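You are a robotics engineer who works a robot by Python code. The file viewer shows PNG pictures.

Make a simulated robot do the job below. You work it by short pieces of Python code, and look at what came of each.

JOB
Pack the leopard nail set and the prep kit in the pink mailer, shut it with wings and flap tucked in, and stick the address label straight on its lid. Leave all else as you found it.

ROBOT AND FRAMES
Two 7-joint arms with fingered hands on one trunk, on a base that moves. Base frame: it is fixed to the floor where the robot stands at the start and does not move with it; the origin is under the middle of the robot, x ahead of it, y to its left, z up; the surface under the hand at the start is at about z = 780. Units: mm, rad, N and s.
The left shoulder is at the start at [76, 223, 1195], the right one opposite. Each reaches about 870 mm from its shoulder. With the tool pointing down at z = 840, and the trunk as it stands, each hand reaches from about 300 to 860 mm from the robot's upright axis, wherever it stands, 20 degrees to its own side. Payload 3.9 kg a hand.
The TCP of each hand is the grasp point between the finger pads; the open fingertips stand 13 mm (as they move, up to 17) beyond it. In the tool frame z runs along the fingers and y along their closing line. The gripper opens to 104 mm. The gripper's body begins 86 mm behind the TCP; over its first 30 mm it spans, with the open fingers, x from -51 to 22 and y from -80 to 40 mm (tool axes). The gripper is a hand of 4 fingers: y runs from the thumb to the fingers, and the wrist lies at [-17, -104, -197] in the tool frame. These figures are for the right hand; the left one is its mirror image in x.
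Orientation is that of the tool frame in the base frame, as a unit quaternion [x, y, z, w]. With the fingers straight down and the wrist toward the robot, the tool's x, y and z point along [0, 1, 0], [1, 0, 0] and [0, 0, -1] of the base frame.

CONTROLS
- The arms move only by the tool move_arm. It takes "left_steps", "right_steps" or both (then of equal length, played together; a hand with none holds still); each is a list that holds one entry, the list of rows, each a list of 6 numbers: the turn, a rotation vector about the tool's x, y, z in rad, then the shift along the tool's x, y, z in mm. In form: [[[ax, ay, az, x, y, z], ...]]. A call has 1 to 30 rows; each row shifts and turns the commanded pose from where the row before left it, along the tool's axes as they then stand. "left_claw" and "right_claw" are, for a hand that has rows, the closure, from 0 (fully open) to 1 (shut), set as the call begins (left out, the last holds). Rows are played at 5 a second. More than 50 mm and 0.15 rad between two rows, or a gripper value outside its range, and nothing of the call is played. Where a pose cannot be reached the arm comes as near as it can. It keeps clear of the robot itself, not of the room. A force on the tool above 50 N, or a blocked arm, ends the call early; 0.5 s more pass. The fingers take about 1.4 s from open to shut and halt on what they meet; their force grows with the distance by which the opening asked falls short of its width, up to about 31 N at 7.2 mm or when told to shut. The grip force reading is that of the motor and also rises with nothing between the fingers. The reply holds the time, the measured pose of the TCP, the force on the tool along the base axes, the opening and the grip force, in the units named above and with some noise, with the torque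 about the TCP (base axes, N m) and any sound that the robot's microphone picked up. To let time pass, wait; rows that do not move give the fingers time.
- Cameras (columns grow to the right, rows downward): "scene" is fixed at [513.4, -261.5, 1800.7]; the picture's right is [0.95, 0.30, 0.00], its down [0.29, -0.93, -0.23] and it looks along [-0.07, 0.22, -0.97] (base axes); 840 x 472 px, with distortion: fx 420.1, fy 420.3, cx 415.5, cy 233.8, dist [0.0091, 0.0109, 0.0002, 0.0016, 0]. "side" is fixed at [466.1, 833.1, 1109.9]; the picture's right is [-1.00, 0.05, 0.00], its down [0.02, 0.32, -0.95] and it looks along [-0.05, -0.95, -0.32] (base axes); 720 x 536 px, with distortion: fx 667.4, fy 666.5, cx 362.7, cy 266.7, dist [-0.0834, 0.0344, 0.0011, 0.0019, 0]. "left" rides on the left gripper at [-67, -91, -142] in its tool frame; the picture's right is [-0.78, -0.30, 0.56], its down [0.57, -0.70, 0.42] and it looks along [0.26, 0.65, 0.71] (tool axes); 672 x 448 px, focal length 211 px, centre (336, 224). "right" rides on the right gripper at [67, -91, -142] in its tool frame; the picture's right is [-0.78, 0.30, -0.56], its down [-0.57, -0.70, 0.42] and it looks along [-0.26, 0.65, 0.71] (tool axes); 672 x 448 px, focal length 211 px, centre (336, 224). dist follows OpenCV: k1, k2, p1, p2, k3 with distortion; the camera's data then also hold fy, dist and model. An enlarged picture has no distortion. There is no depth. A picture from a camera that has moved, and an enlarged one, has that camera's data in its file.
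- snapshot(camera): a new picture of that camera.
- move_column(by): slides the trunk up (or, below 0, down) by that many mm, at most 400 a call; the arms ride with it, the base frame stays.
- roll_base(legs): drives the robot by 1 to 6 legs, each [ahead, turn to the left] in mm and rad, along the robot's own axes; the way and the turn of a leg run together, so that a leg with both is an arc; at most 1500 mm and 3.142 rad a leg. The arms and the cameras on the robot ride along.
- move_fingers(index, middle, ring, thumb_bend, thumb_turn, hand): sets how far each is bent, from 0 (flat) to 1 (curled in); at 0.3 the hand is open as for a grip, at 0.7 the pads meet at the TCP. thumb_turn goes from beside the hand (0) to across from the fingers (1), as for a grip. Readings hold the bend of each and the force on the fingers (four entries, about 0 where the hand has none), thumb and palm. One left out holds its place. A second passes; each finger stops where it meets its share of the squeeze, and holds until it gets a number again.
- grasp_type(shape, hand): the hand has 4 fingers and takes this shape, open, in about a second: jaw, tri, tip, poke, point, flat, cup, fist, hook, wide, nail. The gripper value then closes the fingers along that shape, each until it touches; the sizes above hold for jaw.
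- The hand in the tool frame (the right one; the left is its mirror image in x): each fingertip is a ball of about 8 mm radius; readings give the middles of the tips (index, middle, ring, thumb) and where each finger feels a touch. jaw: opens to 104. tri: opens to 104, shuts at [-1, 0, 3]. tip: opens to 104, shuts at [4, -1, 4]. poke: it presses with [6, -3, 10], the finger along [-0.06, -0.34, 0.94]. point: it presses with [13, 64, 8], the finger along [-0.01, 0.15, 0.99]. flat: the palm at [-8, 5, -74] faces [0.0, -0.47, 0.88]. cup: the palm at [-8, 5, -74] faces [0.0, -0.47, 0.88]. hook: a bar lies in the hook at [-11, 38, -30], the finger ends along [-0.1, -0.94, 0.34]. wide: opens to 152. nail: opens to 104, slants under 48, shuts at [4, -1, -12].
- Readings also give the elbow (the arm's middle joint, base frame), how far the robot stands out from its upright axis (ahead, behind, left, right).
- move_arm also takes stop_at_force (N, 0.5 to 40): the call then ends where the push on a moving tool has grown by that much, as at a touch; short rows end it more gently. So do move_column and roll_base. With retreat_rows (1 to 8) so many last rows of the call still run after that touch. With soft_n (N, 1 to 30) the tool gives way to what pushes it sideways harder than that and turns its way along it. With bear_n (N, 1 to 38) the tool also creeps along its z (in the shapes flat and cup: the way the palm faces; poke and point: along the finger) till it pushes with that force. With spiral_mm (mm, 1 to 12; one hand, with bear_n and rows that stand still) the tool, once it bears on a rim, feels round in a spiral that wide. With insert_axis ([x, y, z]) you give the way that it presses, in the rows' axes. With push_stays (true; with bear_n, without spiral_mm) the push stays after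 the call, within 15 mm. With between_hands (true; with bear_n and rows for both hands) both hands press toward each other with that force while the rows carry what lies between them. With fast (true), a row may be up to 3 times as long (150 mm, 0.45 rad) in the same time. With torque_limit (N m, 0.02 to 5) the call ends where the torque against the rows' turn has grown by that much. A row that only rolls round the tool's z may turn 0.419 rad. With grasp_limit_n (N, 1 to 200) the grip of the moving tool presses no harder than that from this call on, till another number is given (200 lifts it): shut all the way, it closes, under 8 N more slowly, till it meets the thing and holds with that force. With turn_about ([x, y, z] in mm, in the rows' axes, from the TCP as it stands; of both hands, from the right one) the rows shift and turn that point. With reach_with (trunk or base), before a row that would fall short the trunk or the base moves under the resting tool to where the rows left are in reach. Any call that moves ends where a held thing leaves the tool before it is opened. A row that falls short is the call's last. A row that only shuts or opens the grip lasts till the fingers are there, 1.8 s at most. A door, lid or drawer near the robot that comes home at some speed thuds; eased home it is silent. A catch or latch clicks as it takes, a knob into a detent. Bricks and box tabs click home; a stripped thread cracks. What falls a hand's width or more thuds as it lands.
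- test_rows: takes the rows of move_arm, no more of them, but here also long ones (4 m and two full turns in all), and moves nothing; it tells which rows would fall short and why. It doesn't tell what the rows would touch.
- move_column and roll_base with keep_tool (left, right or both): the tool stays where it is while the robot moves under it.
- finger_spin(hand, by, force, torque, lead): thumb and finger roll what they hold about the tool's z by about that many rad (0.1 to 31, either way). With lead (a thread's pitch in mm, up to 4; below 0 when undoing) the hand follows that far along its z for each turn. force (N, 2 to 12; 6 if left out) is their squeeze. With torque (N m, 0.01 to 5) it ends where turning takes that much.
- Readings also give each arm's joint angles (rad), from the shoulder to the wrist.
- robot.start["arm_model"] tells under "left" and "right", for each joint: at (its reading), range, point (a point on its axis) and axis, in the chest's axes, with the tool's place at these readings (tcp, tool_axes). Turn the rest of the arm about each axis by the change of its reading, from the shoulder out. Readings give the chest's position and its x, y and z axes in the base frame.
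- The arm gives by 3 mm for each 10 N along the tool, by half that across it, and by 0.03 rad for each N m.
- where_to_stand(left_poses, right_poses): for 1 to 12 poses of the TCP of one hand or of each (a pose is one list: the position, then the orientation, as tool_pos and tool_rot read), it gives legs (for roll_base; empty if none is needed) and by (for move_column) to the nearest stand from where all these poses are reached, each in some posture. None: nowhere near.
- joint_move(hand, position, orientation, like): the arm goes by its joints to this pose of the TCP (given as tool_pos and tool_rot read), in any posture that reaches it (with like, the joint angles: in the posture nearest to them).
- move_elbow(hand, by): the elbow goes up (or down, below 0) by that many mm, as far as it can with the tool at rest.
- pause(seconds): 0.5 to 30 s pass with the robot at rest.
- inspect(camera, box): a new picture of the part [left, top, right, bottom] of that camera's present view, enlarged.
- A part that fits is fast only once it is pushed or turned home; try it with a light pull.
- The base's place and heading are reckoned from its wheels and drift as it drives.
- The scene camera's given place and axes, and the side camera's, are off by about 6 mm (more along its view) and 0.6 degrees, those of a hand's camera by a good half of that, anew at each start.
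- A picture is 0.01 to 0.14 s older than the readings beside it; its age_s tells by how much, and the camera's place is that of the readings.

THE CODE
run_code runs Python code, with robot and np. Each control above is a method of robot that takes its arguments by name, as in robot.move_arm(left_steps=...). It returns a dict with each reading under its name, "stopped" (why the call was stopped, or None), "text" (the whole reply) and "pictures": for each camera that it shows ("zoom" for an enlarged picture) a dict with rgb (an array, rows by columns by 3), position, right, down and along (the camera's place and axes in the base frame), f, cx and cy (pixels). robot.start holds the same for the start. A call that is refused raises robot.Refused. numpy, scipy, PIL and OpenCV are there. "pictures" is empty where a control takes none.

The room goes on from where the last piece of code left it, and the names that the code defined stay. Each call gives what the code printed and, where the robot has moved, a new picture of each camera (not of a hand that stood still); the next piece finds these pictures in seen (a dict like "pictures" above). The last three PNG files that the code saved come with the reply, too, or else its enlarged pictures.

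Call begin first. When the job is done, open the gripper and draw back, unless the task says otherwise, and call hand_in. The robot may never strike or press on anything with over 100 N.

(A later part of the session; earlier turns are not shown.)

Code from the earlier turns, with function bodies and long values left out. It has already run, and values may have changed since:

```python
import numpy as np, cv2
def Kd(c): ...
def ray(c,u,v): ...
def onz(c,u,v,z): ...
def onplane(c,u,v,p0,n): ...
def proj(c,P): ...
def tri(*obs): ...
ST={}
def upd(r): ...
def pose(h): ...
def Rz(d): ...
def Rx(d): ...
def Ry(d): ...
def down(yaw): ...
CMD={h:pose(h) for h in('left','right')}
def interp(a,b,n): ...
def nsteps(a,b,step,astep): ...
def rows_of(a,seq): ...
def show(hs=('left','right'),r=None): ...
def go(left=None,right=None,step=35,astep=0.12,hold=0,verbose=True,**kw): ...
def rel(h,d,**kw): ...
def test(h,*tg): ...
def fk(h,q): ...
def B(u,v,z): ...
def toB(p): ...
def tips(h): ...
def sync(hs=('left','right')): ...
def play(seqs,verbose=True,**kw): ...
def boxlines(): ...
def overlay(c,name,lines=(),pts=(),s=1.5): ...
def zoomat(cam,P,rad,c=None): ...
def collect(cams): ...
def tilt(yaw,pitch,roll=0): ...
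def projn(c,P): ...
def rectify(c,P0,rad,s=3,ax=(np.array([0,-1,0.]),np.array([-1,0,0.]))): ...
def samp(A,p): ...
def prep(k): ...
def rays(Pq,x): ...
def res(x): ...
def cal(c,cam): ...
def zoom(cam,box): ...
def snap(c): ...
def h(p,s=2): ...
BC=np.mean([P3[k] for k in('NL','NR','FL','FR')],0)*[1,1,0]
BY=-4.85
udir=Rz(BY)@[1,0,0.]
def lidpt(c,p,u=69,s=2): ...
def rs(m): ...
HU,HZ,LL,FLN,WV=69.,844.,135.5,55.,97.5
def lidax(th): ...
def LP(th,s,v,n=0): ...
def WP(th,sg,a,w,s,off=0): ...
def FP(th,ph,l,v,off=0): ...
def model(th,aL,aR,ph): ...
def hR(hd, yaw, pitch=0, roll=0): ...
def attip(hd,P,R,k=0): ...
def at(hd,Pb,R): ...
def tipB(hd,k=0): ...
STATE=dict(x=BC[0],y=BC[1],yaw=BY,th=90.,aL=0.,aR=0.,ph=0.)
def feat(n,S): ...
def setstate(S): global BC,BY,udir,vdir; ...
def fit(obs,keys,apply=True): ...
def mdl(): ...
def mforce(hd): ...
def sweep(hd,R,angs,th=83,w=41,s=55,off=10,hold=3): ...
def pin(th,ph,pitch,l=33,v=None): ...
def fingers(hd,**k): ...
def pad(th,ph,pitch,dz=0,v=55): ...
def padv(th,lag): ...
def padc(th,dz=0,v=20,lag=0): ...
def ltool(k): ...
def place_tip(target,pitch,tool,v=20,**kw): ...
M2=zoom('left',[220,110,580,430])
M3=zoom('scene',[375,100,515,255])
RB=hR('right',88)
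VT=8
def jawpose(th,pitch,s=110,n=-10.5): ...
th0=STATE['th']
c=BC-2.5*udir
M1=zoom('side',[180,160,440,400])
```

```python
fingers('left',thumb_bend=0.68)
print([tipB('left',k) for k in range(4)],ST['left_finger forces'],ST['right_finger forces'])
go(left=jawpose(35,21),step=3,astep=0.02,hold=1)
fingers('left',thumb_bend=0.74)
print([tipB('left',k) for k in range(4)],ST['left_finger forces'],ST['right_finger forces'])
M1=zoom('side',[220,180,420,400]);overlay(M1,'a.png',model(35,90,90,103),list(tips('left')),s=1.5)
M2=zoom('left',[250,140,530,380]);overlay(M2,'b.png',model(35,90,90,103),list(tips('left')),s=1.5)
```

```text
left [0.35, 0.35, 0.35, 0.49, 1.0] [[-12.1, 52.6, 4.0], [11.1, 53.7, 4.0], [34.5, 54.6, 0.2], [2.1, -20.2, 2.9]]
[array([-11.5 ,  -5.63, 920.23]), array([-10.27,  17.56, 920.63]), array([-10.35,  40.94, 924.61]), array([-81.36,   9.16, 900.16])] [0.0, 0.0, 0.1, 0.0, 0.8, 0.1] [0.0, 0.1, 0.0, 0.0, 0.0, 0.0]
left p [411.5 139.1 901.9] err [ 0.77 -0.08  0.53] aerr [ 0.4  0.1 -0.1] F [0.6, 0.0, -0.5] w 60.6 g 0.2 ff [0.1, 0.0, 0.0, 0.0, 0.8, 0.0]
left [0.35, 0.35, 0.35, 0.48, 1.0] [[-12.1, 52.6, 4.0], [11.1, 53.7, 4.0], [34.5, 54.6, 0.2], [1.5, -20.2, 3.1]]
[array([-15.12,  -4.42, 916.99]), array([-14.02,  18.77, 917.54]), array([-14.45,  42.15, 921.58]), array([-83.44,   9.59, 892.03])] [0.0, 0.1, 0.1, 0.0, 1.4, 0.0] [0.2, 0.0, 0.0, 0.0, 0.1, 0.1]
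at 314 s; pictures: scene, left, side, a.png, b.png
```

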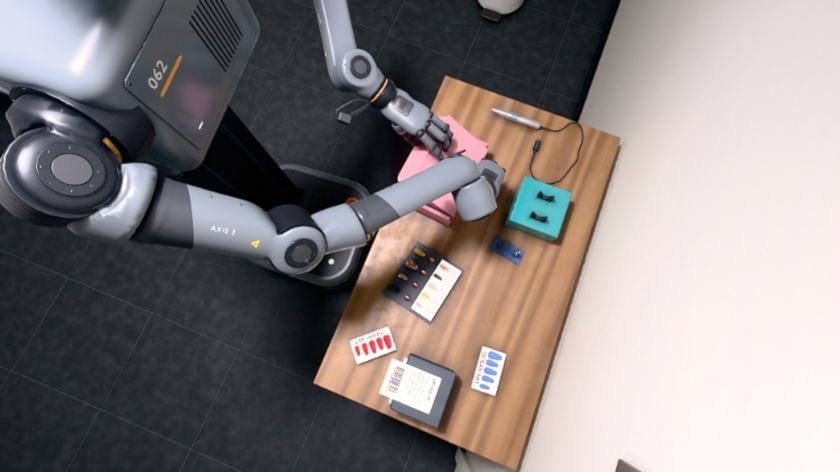

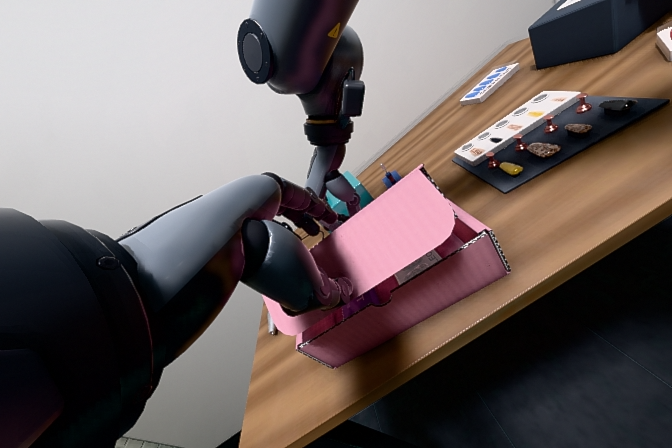

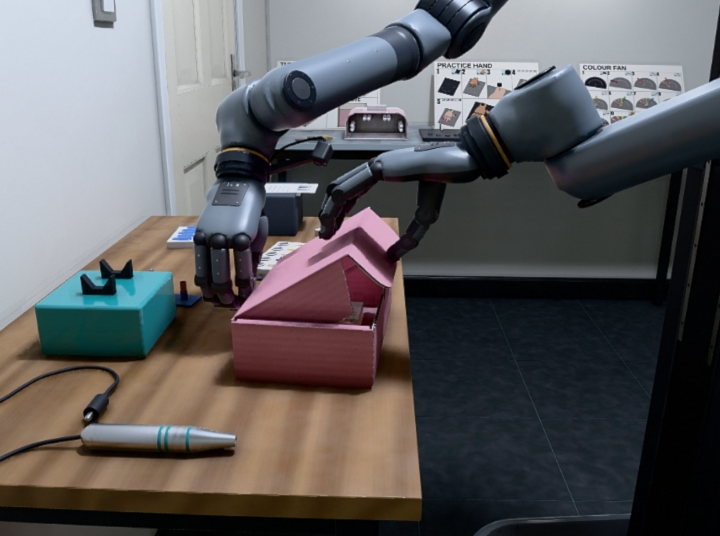

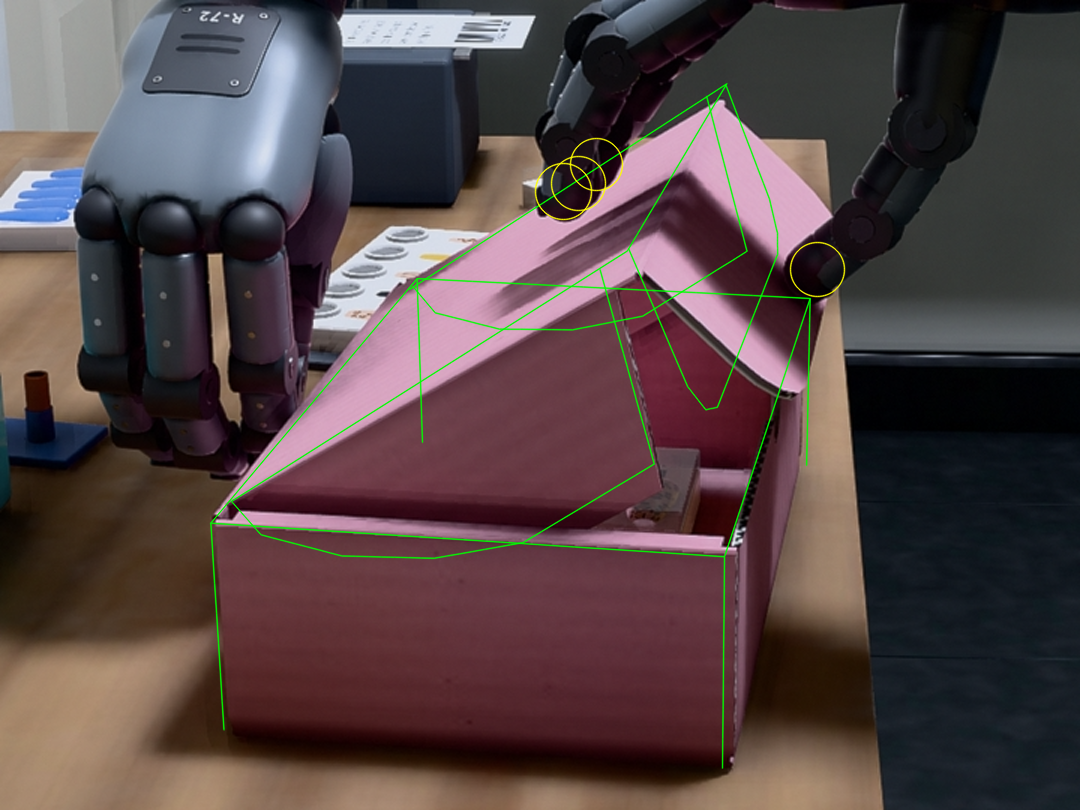

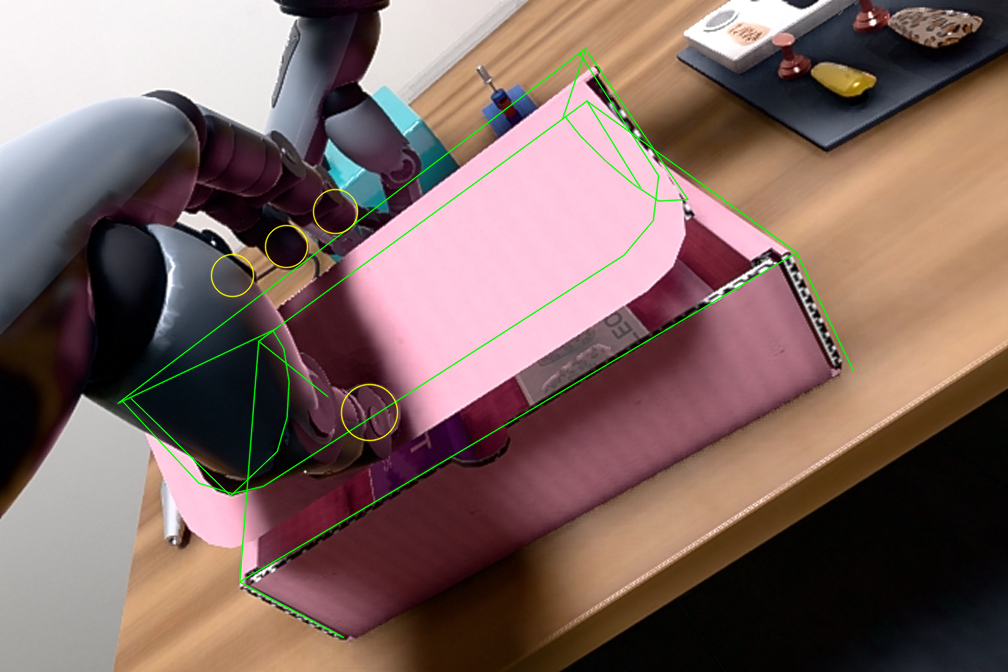

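```python
fit([(M1,1.5,{'FL':(214,517),'NLb':(732,768),'NL':(735,552),'lidTL':(638,274)}),(M2,1.5,{'NR':(783,252),'NRb':(838,374),'NL':(240,587),'NLb':(349,639),'lidTR':(592,66)})],['x','y','yaw','th'])
from scipy.optimize import brentq
def tuckpose(th,ph,l,off=10.0,nM=-10.5,v=None):
    f=np.array(ST['left_fingertips']);T=f[3];M=(f[0]+f[1])/2
    Tb=FP(th,ph,l,VT if v is None else v,off);e,m=lidax(th)
    def g(p):
        R=Rz(-BY)@hR('left',0,p);Mb=Tb+R@(M-T);return (Mb-np.array([HU,0,HZ]))@m-nM
    p=brentq(g,-25,45);R=hR('left',0,p)
    return (B(*Tb)-R@T,R),p
print(tipB('left',3),[round(tuckpose(33,ph,l)[1],1) for ph,l in((78,44),(90,40),(108,35))],FP(33,78,44,0,10))
seq=[tuckpose(33,ph,l)[0] for ph,l in zip(np.linspace(80,107,10),np.linspace(44,36,10))]
seq=interp(CMD['left'],seq[0],3)+seq[1:]
play({'left':seq+[seq[-1]]*2},stop_at_force=10)
print([tipB('left',k) for k in range(4)],ST['right_finger forces'],mforce('left'),mforce('right'))
M1=zoom('side',[220,180,420,400]);overlay(M1,'a.png',model(33,90,90,107),list(tips('left')),s=1.5)
M2=zoom('left',[250,140,530,380]);overlay(M2,'b.png',model(33,90,90,107),list(tips('left')),s=1.5)
```

```text
{'x': np.float64(474.9), 'y': np.float64(120.3), 'yaw': np.float64(-10.4), 'th': np.float64(32.4)} res 3.6
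[-83.62   8.94 892.03] [12.3, 11.2, 7.4] [-82.82   0.   893.76]
left p [432.7 133.  893.1] err [ 0.5  -1.71  1.13] aerr [ 0.2  0.  -0.5] F [-3.9, 1.3, 2.1] w 62.2 g 1.5 ff [0.1, 0.1, 0.0, 0.0, 3.7, 0.0]
[array([  8.66,  -7.69, 896.75]), array([  9.96,  15.5 , 897.  ]), array([ 10.51,  38.88, 900.99]), array([-64.06,   7.42, 886.39])] [2.6, 0.0, 0.0, 0.1, 0.0, 0.0] [-4.07  0.58  2.1 ] [ 2.75 -0.01 -0.2 ]
at 317 s; pictures: scene, left, side, a.png, b.png
```

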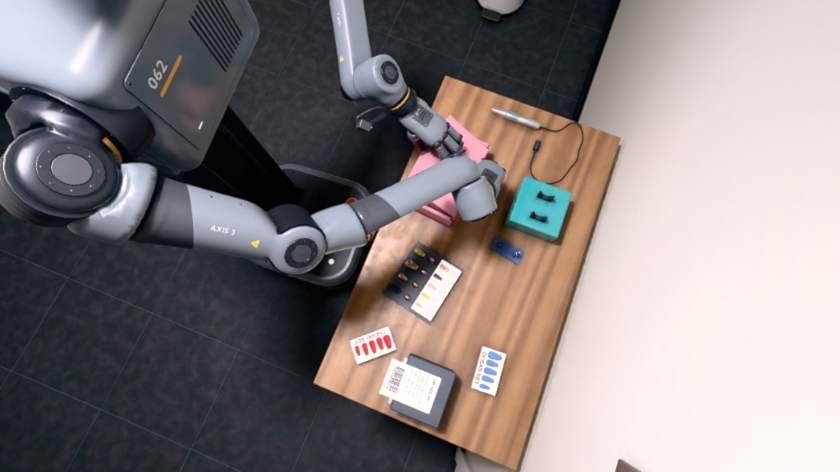

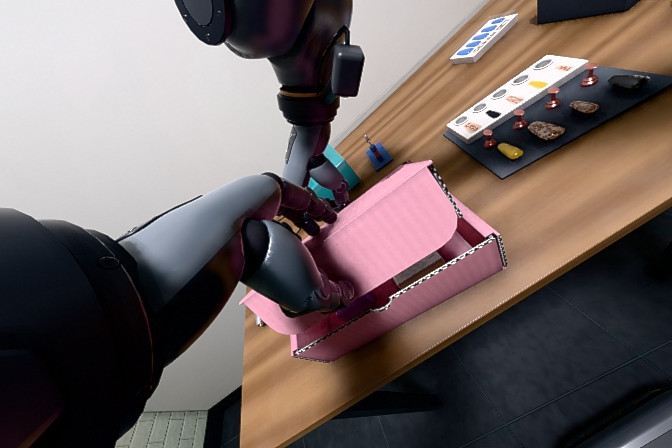

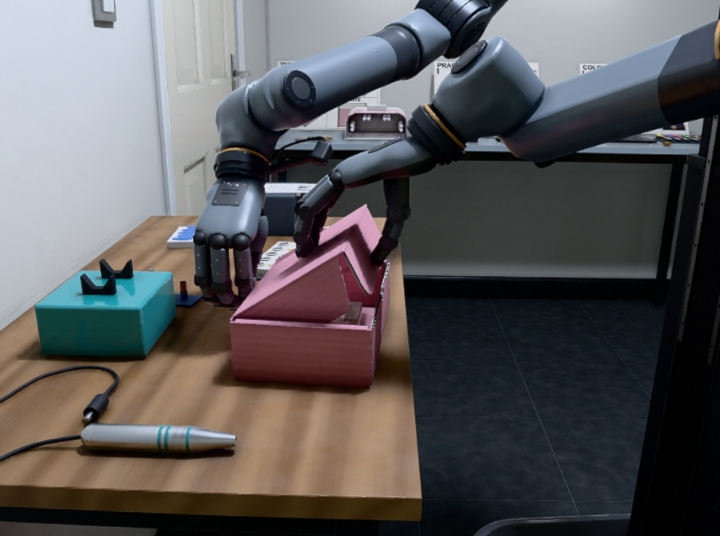

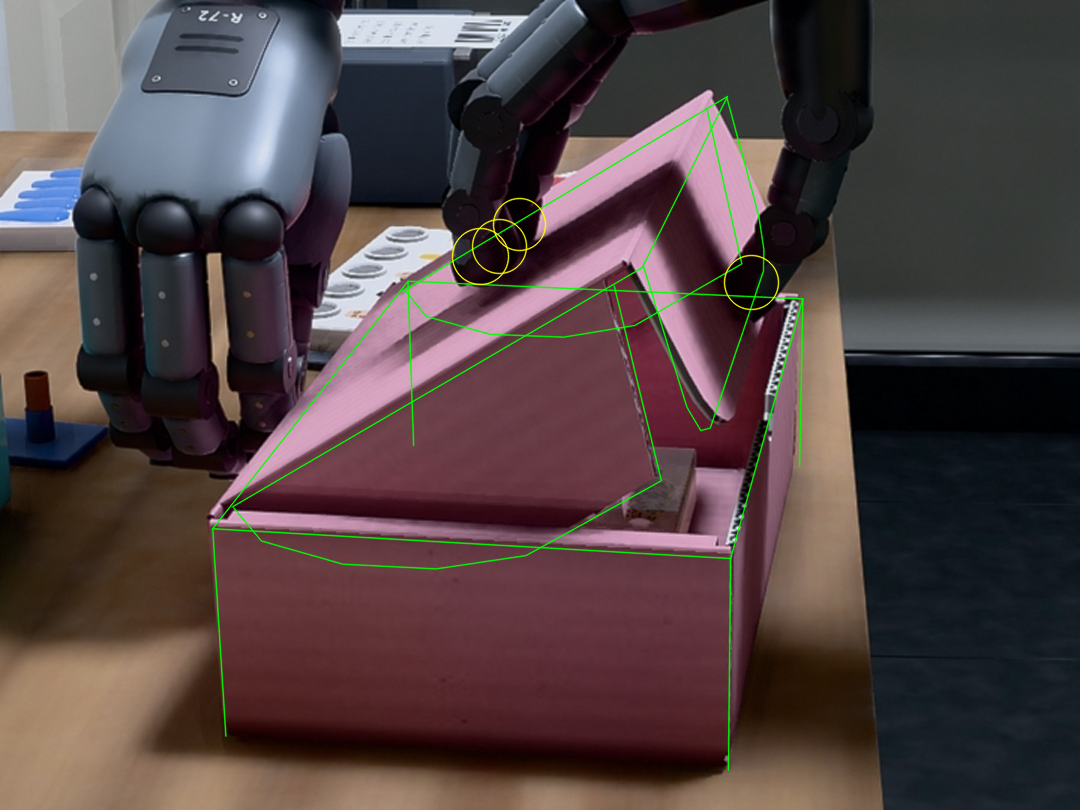

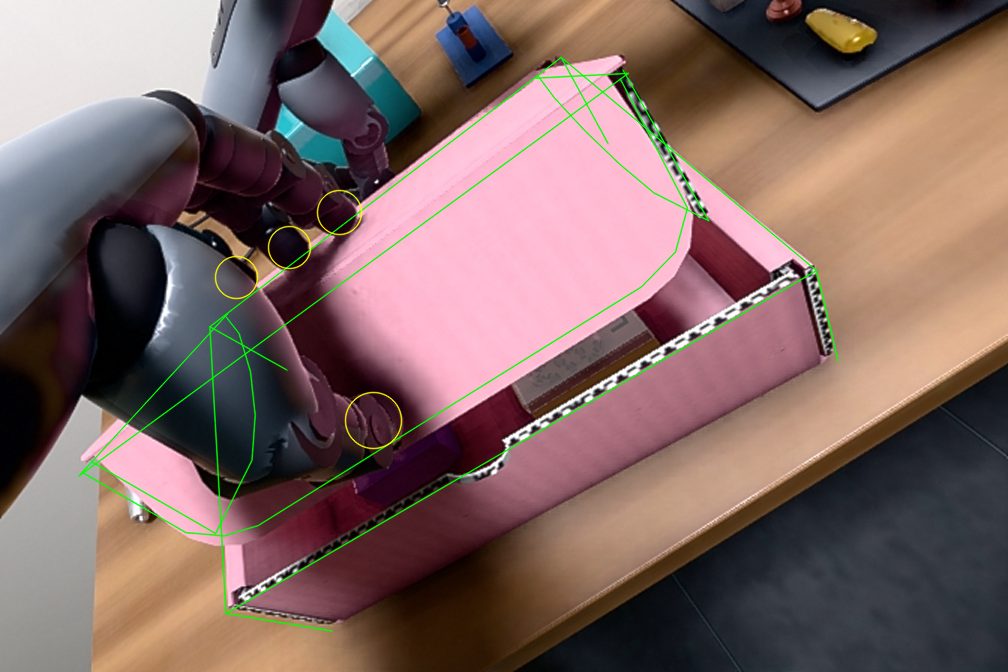

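```python
VT=5
seq=[tuckpose(th,ph,l)[0] for th,ph,l in zip(np.linspace(33,31,4),np.linspace(109,116,4),np.linspace(35,32,4))]+[tuckpose(th,116,32)[0] for th in np.linspace(30,25,5)]
play({'left':seq+[seq[-1]]*2},stop_at_force=8)
print([tipB('left',k) for k in range(4)],ST['right_finger forces'],mforce('left'),mforce('right'))
M1=zoom('side',[280,210,420,350]);overlay(M1,'a.png',model(25,90,90,108),list(tips('left')),s=1.5)
M2=zoom('left',[250,140,530,380]);overlay(M2,'b.png',(),list(tips('left')),s=1.5)
```

```text
left p [434.5 129.9 878.3] err [ 1.73 -0.85  1.47] aerr [ 0.1 -0.5 -0.3] F [-2.4, 0.2, 2.7] w 63.2 g 3.4 ff [2.2, 0.9, 0.0, 0.0, 3.7, 0.0]
[array([ 10.87, -10.21, 883.9 ]), array([ 11.44,  12.98, 886.22]), array([ 12.15,  36.36, 889.39]), array([-64.14,   5.43, 869.8 ])] [2.9, 0.1, 0.0, 0.1, 0.0, 0.0] [-2.4  -0.24  2.7 ] [ 2.78 -0.2   0.7 ]
at 319 s; pictures: scene, left, side, a.png, b.png
```

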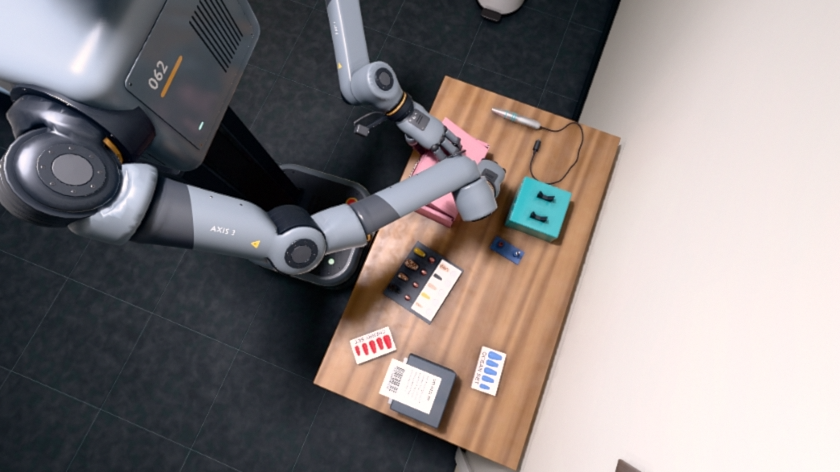

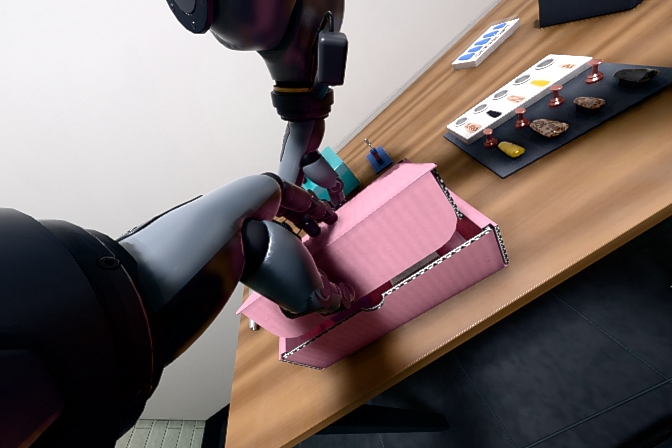

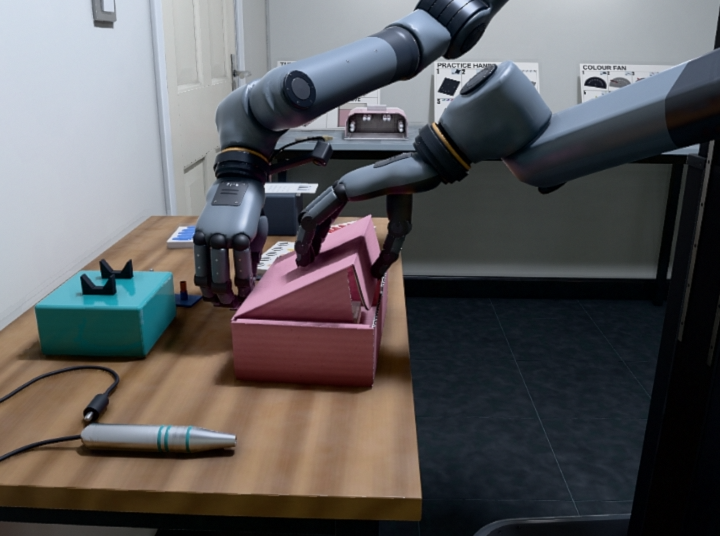

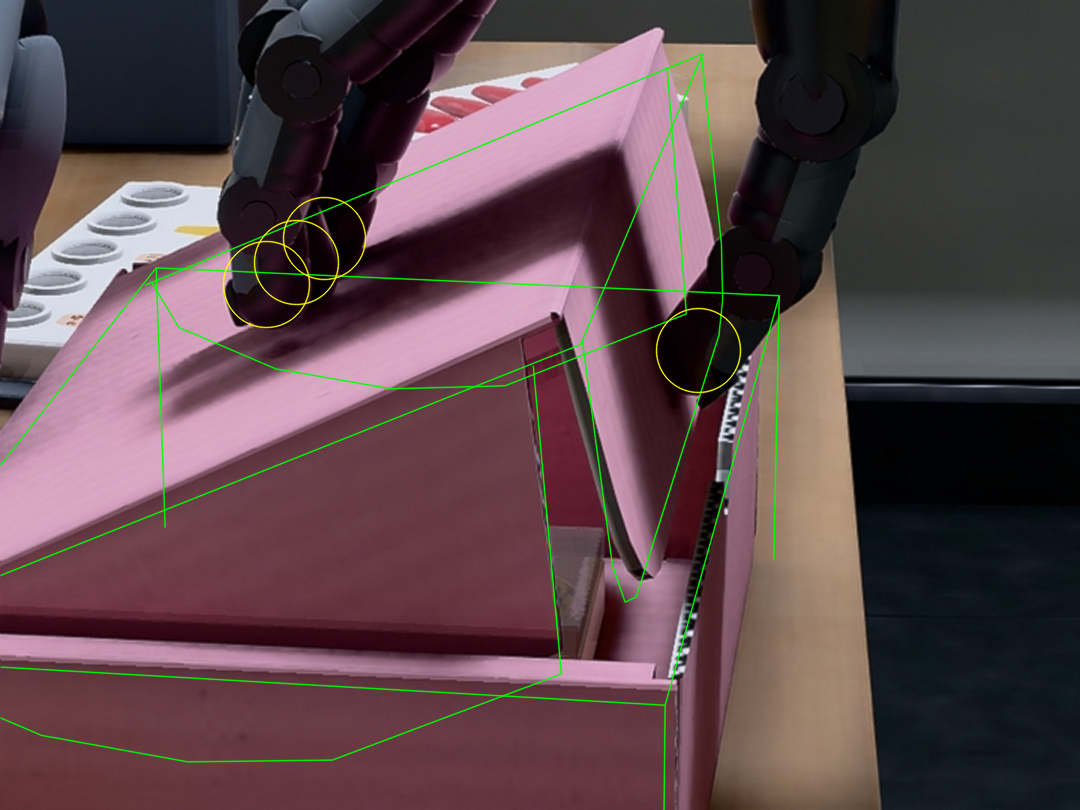

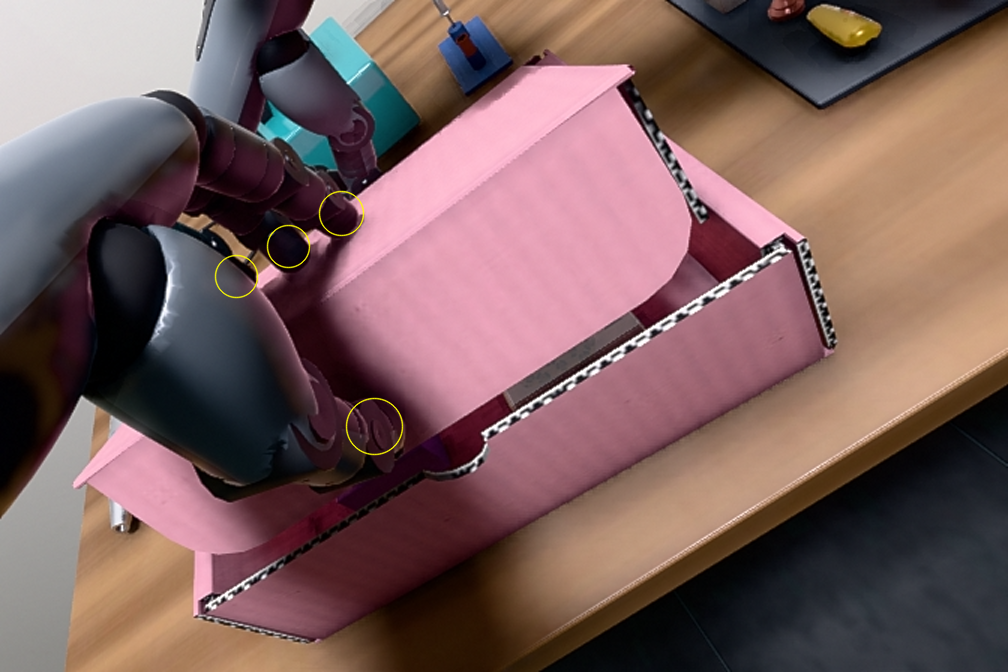

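```python
VT=3
seq=[tuckpose(th,116,32)[0] for th in np.linspace(24,18.5,8)]
play({'left':seq+[seq[-1]]*2},stop_at_force=5)
print([tipB('left',k) for k in range(4)],ST['right_finger forces'],mforce('left'),mforce('right'))
M1=zoom('side',[280,210,420,350]);overlay(M1,'a.png',(),list(tips('left')),s=1.5)
M2=zoom('left',[250,140,530,380]);overlay(M2,'b.png',(),list(tips('left')),s=1.5)
```

```text
left p [433.9 127.3 866.2] err [ 1.62 -0.69  1.92] aerr [ 0.1 -0.5 -0.1] F [-2.7, 0.9, 3.6] w 62.9 g 3.8 ff [2.8, 1.0, 0.1, 0.0, 3.2, 0.0]
[array([ 10.08, -12.72, 876.45]), array([  9.54,   9.58, 877.07]), array([ 10.73,  33.86, 881.98]), array([-63.43,   2.69, 855.72])] [3.1, 0.0, 0.1, 0.1, 0.0, 0.0] [-2.82  0.4   3.6 ] [ 2.92 -0.38 -0.1 ]
at 321 s; pictures: scene, left, side, a.png, b.png
```

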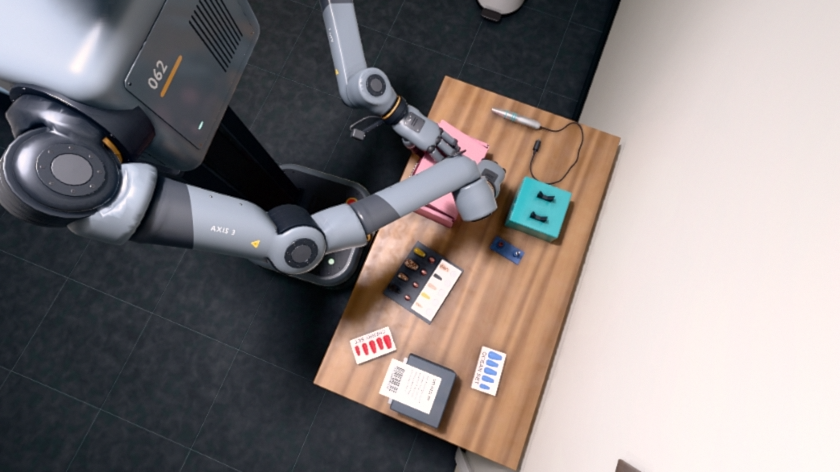

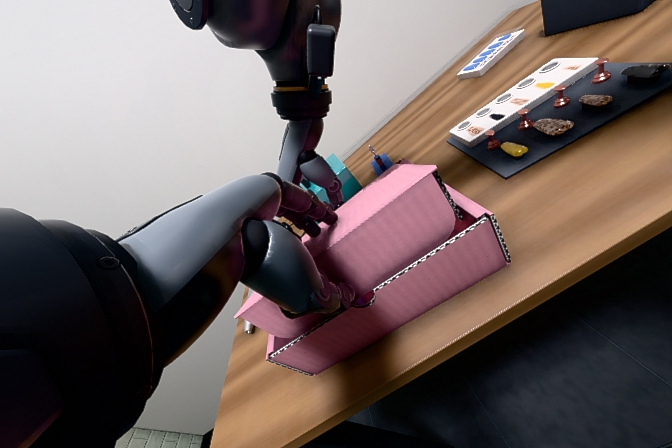

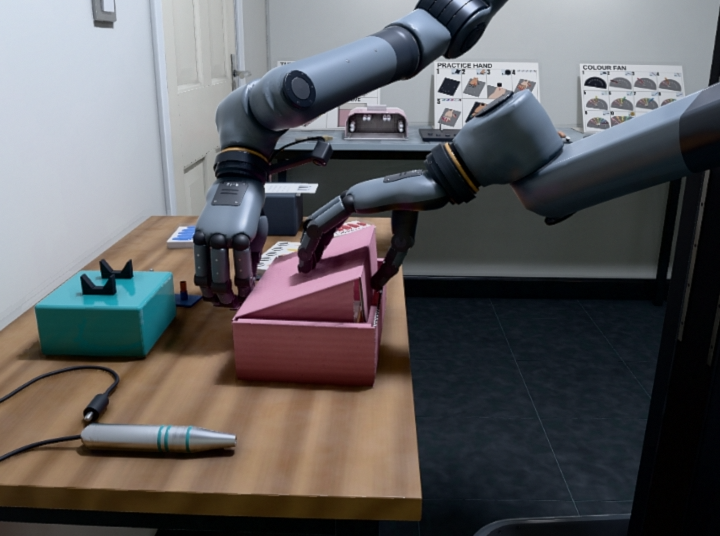

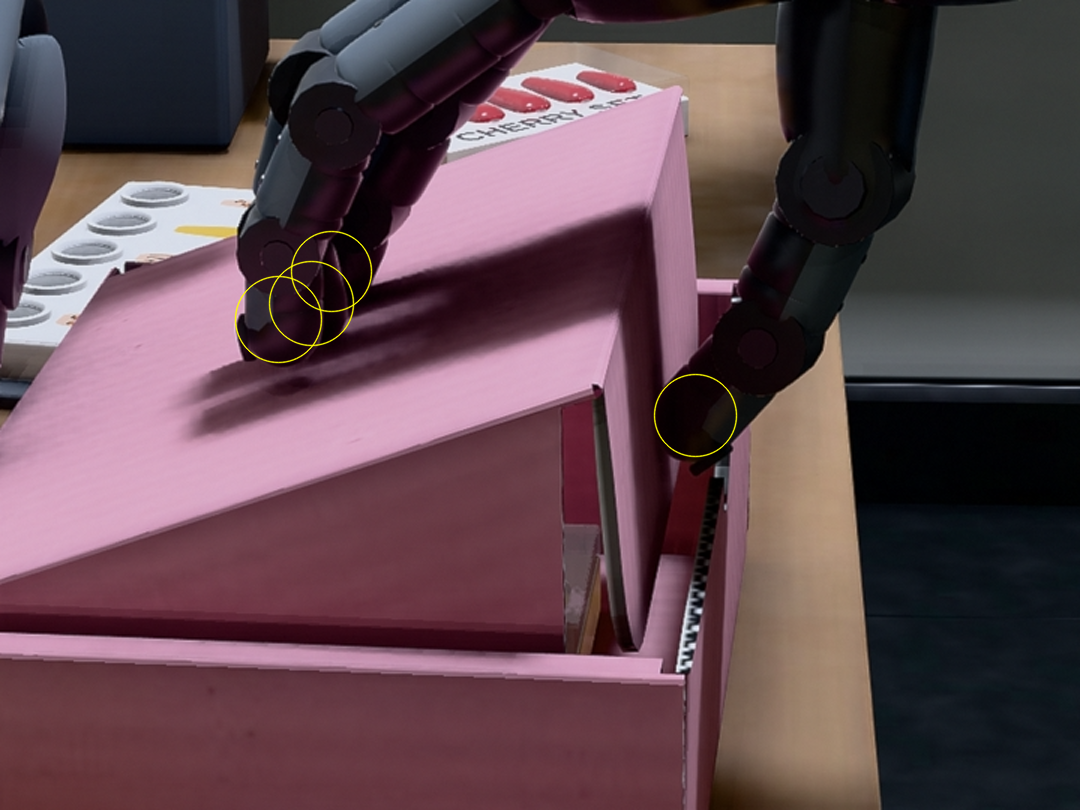

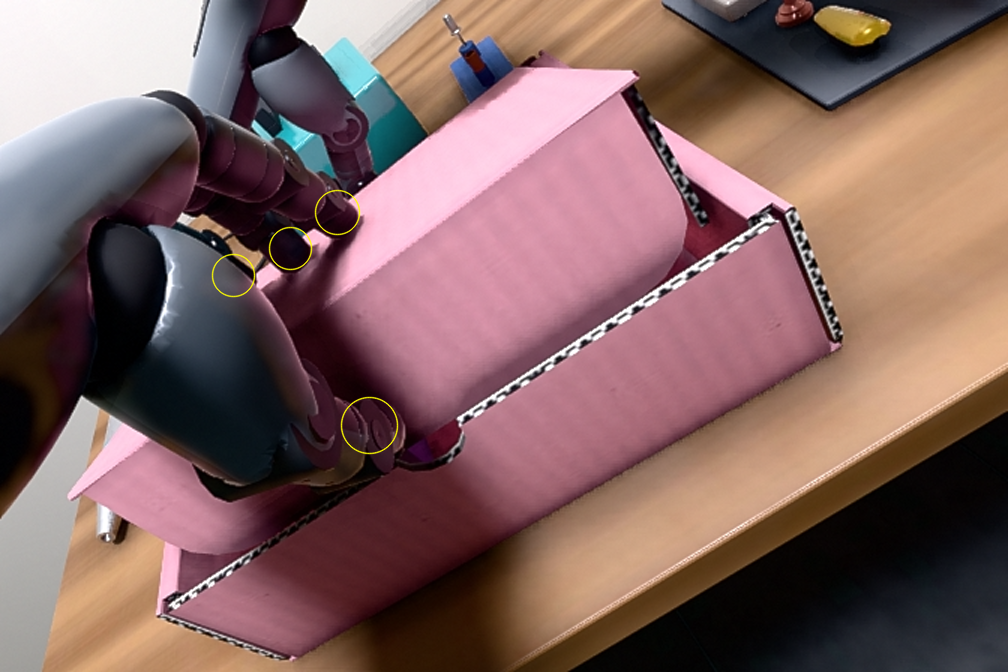

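```python
seq=[tuckpose(th,ph,l)[0] for th,ph,l in zip(np.linspace(17.8,13.5,6),np.linspace(115.5,112,6),np.linspace(30,19.5,6))]
play({'left':seq+[seq[-1]]*1},stop_at_force=7)
print([tipB('left',k) for k in range(4)],mforce('left'),mforce('right'))
fingers('left',thumb_bend=0.2)
print([tipB('left',k) for k in range(4)],mforce('left'),ST['left_finger forces'])
M1=zoom('side',[280,210,420,350]);overlay(M1,'a.png',(),list(tips('left')),s=1.5)
M2=zoom('left',[250,140,530,380]);overlay(M2,'b.png',(),list(tips('left')),s=1.5)
```

```text
left p [430.6 127.6 864. ] err [ 2.12 -1.08  0.36] aerr [ 0.2 -0.5 -0.3] F [-1.5, 1.0, 2.4] w 64.0 g 2.5 ff [1.2, 1.1, 0.0, 0.0, 2.7, 0.0]
[array([  7.14, -13.51, 873.66]), array([  8.82,   9.89, 872.81]), array([  8.5 ,  33.37, 876.22]), array([-67.12,   1.77, 856.55])] [-1.66  0.71  2.4 ] [ 3.47 -0.08 -0.3 ]
left [0.36, 0.35, 0.35, 0.36, 1.0] [[-11.5, 51.3, 4.9], [10.6, 54.1, 3.5], [34.5, 54.6, 0.2], [6.8, -52.3, 2.9]]
[array([  7.28, -12.88, 870.86]), array([  9.81,   9.19, 872.99]), array([  9.68,  33.07, 876.48]), array([-94.08,   6.07, 849.89])] [1.24 0.43 3.4 ] [2.7, 0.0, 0.0, 0.1, 0.1, 0.1]
at 326 s; pictures: scene, left, side, a.png, b.png
```

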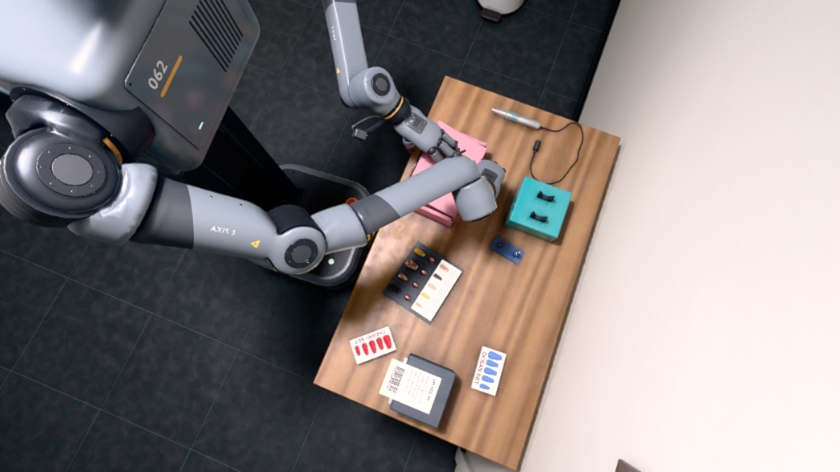

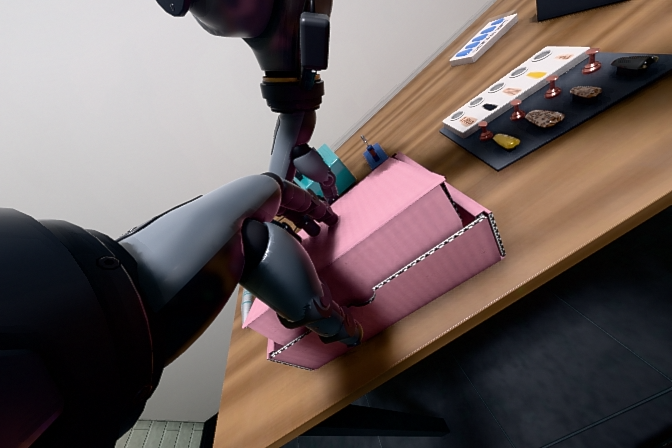

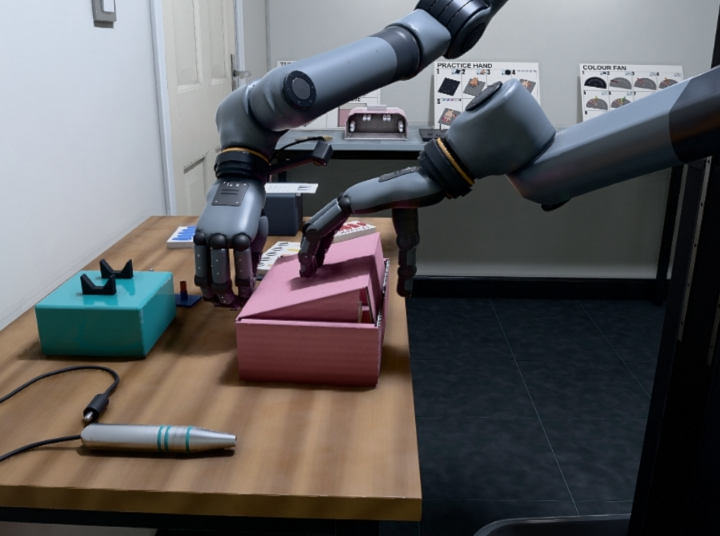

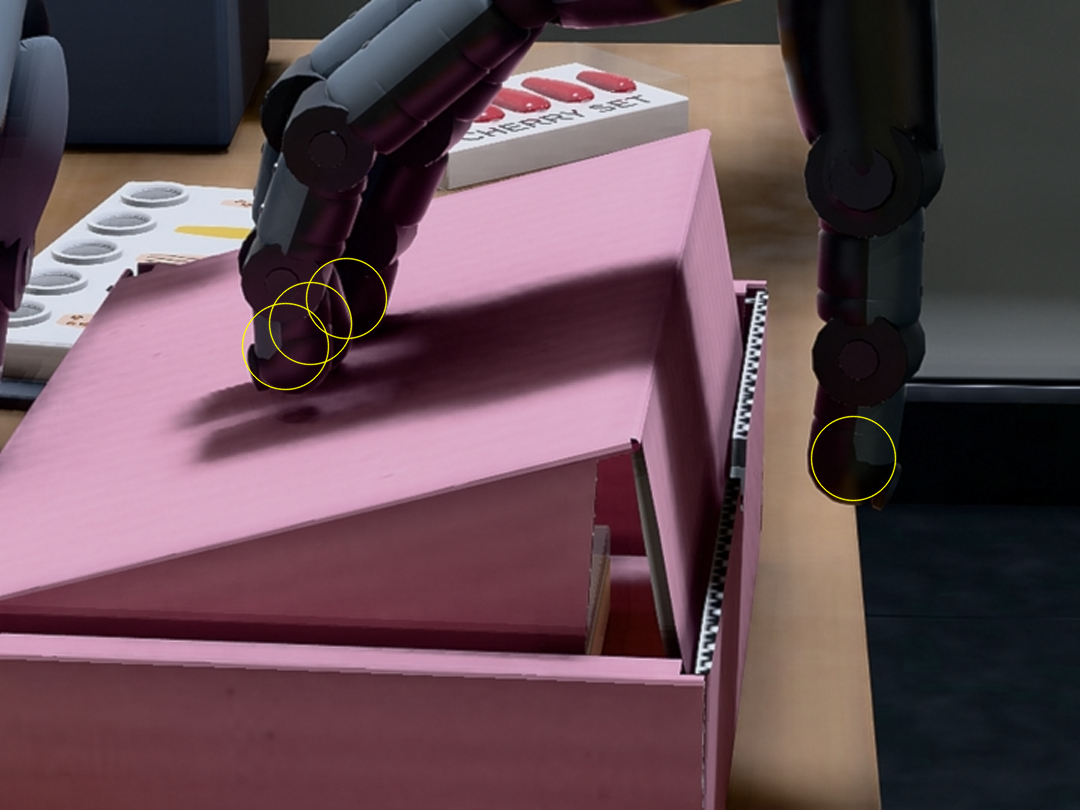

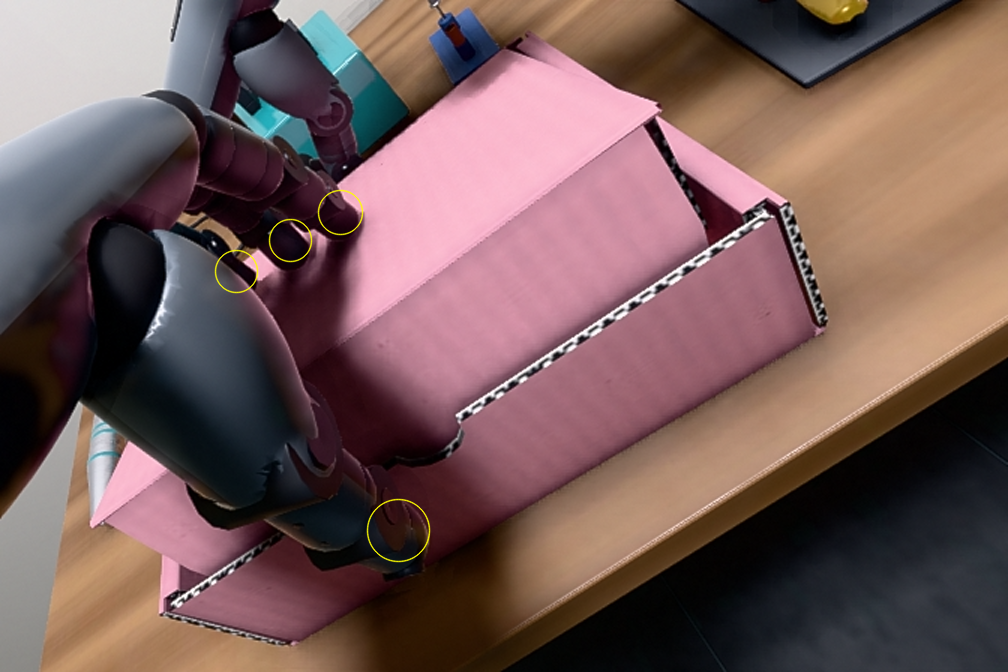

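```python
p0=CMD['left'][0].copy()
r=go(left=(p0+Rz(BY)@[-2,0,-14],None),step=2,stop_at_force=7,hold=1)
print([tipB('left',k) for k in range(4)],mforce('left'))
M1=zoom('side',[220,210,420,390])
if not r['stopped']:
    r=go(left=(CMD['left'][0]+[0,0,-8],None),step=1.5,stop_at_force=5,hold=1)
    print([tipB('left',k) for k in range(4)],mforce('left'))
print(r['text'][-400:])
M1=zoom('side',[220,210,420,390]);M2=zoom('left',[250,140,530,380])
```

```text
left p [428.6 128.3 848.7] err [ 2.09 -0.74 -0.94] aerr [ 0.3 -0.5 -0.3] F [-0.8, -0.1, 1.7] w 91.1 g 0.8 ff [0.0, 2.3, 0.0, 0.1, 0.0, 0.0]
[array([  5.61, -12.57, 856.34]), array([  5.44,  10.53, 856.84]), array([  6.42,  33.7 , 860.88]), array([-97.12,   6.88, 835.57])] [-0.77 -0.24  1.7 ]
left p [428.9 127.  843.7] err [0. 0. 0.] aerr [0. 0. 0.] F [0.5, 0.1, 0.1] w 95.5 g 0.0 ff [0.1, 0.1, 0.0, 0.0, 0.0, 0.0]
STOPPED stopped in row 7 (left hand): the force on the tool changed by as much as was asked; the commanded pose now lies on the row's line, as far along as the tool got
[array([  6.08, -13.8 , 851.72]), array([  5.46,   8.4 , 853.22]), array([  6.86,  32.47, 856.23]), array([-100.41,    6.08,  829.8 ])] [0.47 0.19 0.1 ]
avel left (down, up): [-799.0, 141.0]
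robot x, y, heading: [1.8, -2.3, -0.004]
stands out: [615.0, 235.0, 503.0, 287.0]
chest position: [1.4, 0.2, 1345.6]
chest axes: [[1.0, -0.0073, -0.0001], [0.0073, 1.0, -0.0002], [0.0001, 0.0002, 1.0]]
stopped in row 7 (left hand): the force on the tool changed by as much as was asked; the commanded pose now lies on the row's line, as far along as the tool got
at 330 s; pictures: scene, left, side, 478_zoom.png, 480_zoom.png, 481_zoom.png
```

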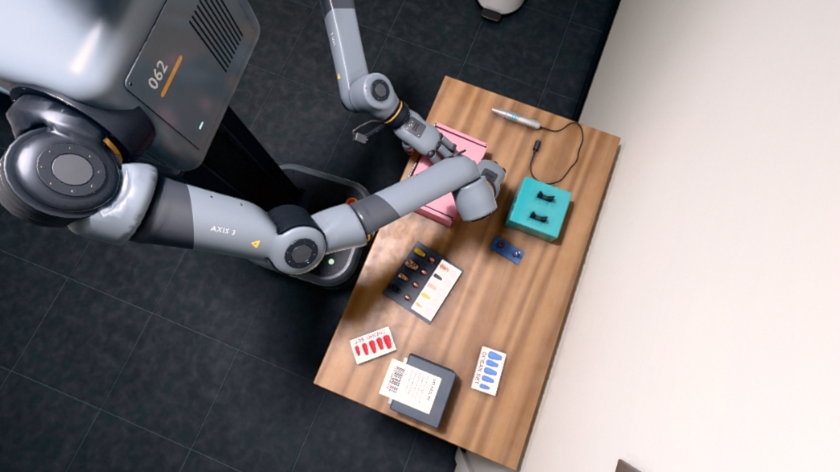

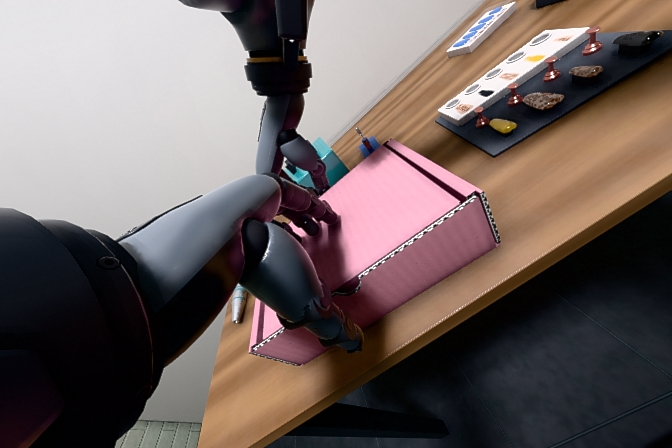

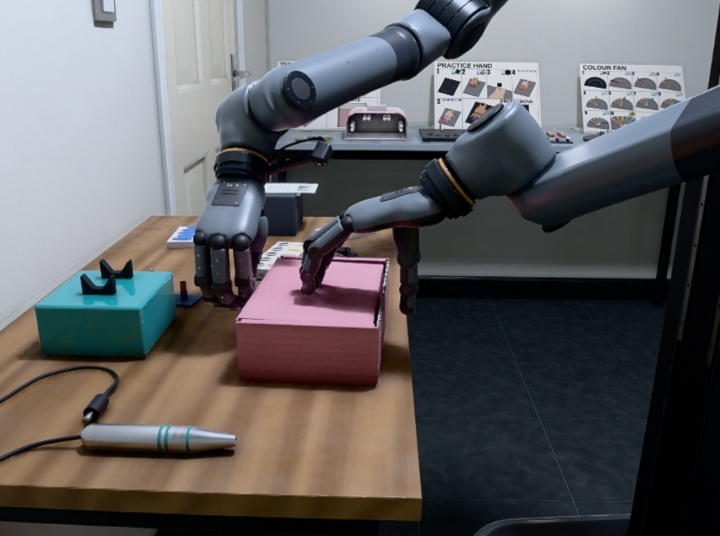

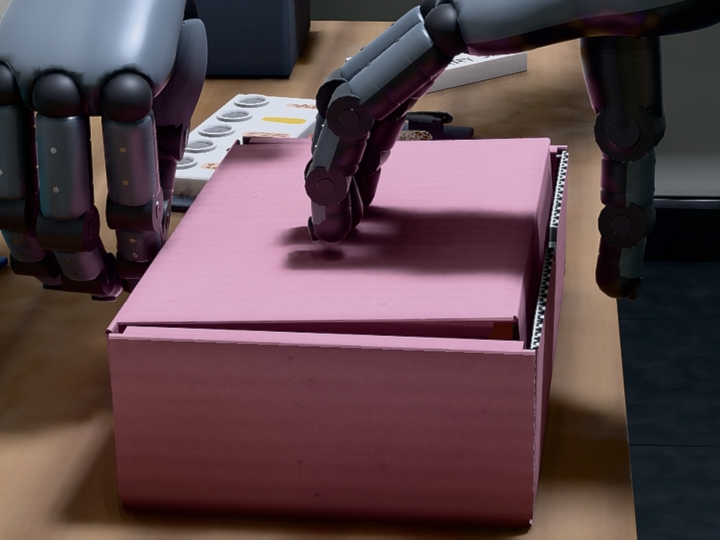

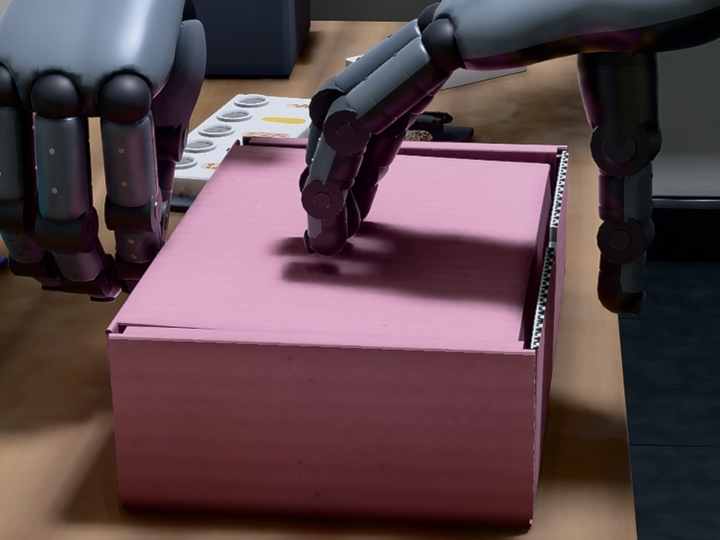

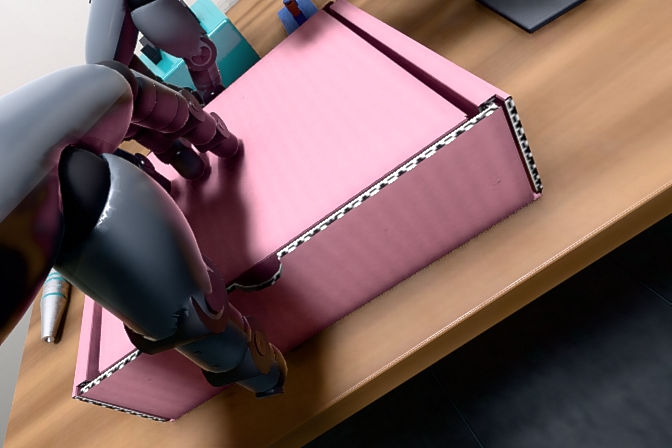

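```python
print([l for l in r['text'].split('\n') if 'micro' in l or 'sound' in l or 'click' in l])
go(left=(CMD['left'][0]+[0,0,15],None),step=4)
go(left=(CMD['left'][0]+[0,0,70],None),right=(B(100,8,830),None),step=15)
go(right=(B(100,0,950),None),step=25)
go(left=(B(-70,170,990),hR('left',30,0)),right=(B(20,-220,990),hR('right',50)))
upd(robot.pause(seconds=8));sync()
M1=zoom('side',[220,210,420,390]);M2=zoom('scene',[385,110,505,240]);M3=zoomat('left',B(0,0,830),110)
for c,n in((M1,'a.png'),(M2,'b.png'),(M3,'c.png')): overlay(c,n,(),s=1.5)
```

```text
[]
left p [429.9 126.2 860. ] err [ 1.  -0.8  1.3] aerr [0. 0. 0.] F [-0.6, 0.4, 0.2] w 106.9 g 0.0 ff [0.0, 0.1, 0.0, 0.0, 0.0, 0.0]
left p [431.  125.9 929.8] err [ 2.1 -1.1  1.1] aerr [-0.1  0.1 -0. ] F [-0.1, 0.5, 0.9] w 106.9 g 0.0 ff [0.1, 0.1, 0.0, 0.0, 0.0, 0.0]
right p [573.1 108.4 829.2] err [-1.65 -1.76 -0.8 ] aerr [-0.1  0.  -0.2] F [-0.5, 0.5, 0.4] w 0.0 g 11.8 ff [0.0, 0.1, 0.0, 0.0, 0.1, 0.0]
right p [573.5 101.8 951.4] err [ 0.18 -0.49  1.4 ] aerr [-0.1 -0.1 -0.2] F [-1.1, 1.5, -0.3] w 0.0 g 11.5 ff [0.0, 0.0, 0.1, 0.0, 0.0, 0.0]
left p [436.6 297.4 988.9] err [-0.09 -2.71 -1.1 ] aerr [0.2 0.2 0.3] F [-0.7, -0.3, -0.3] w 106.9 g 0.1 ff [0.1, 0.0, 0.1, 0.0, 0.0, 0.1]
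right p [453.5 -98.7 992.4] err [-1.53  1.02  2.4 ] aerr [-0.3  0.3 -0.2] F [-0.3, 0.0, 0.4] w 0.0 g 12.1 ff [0.0, 0.0, 0.0, 0.0, 0.0, 0.0]
at 345 s; pictures: scene, right, left, side, a.png, b.png, c.png
```

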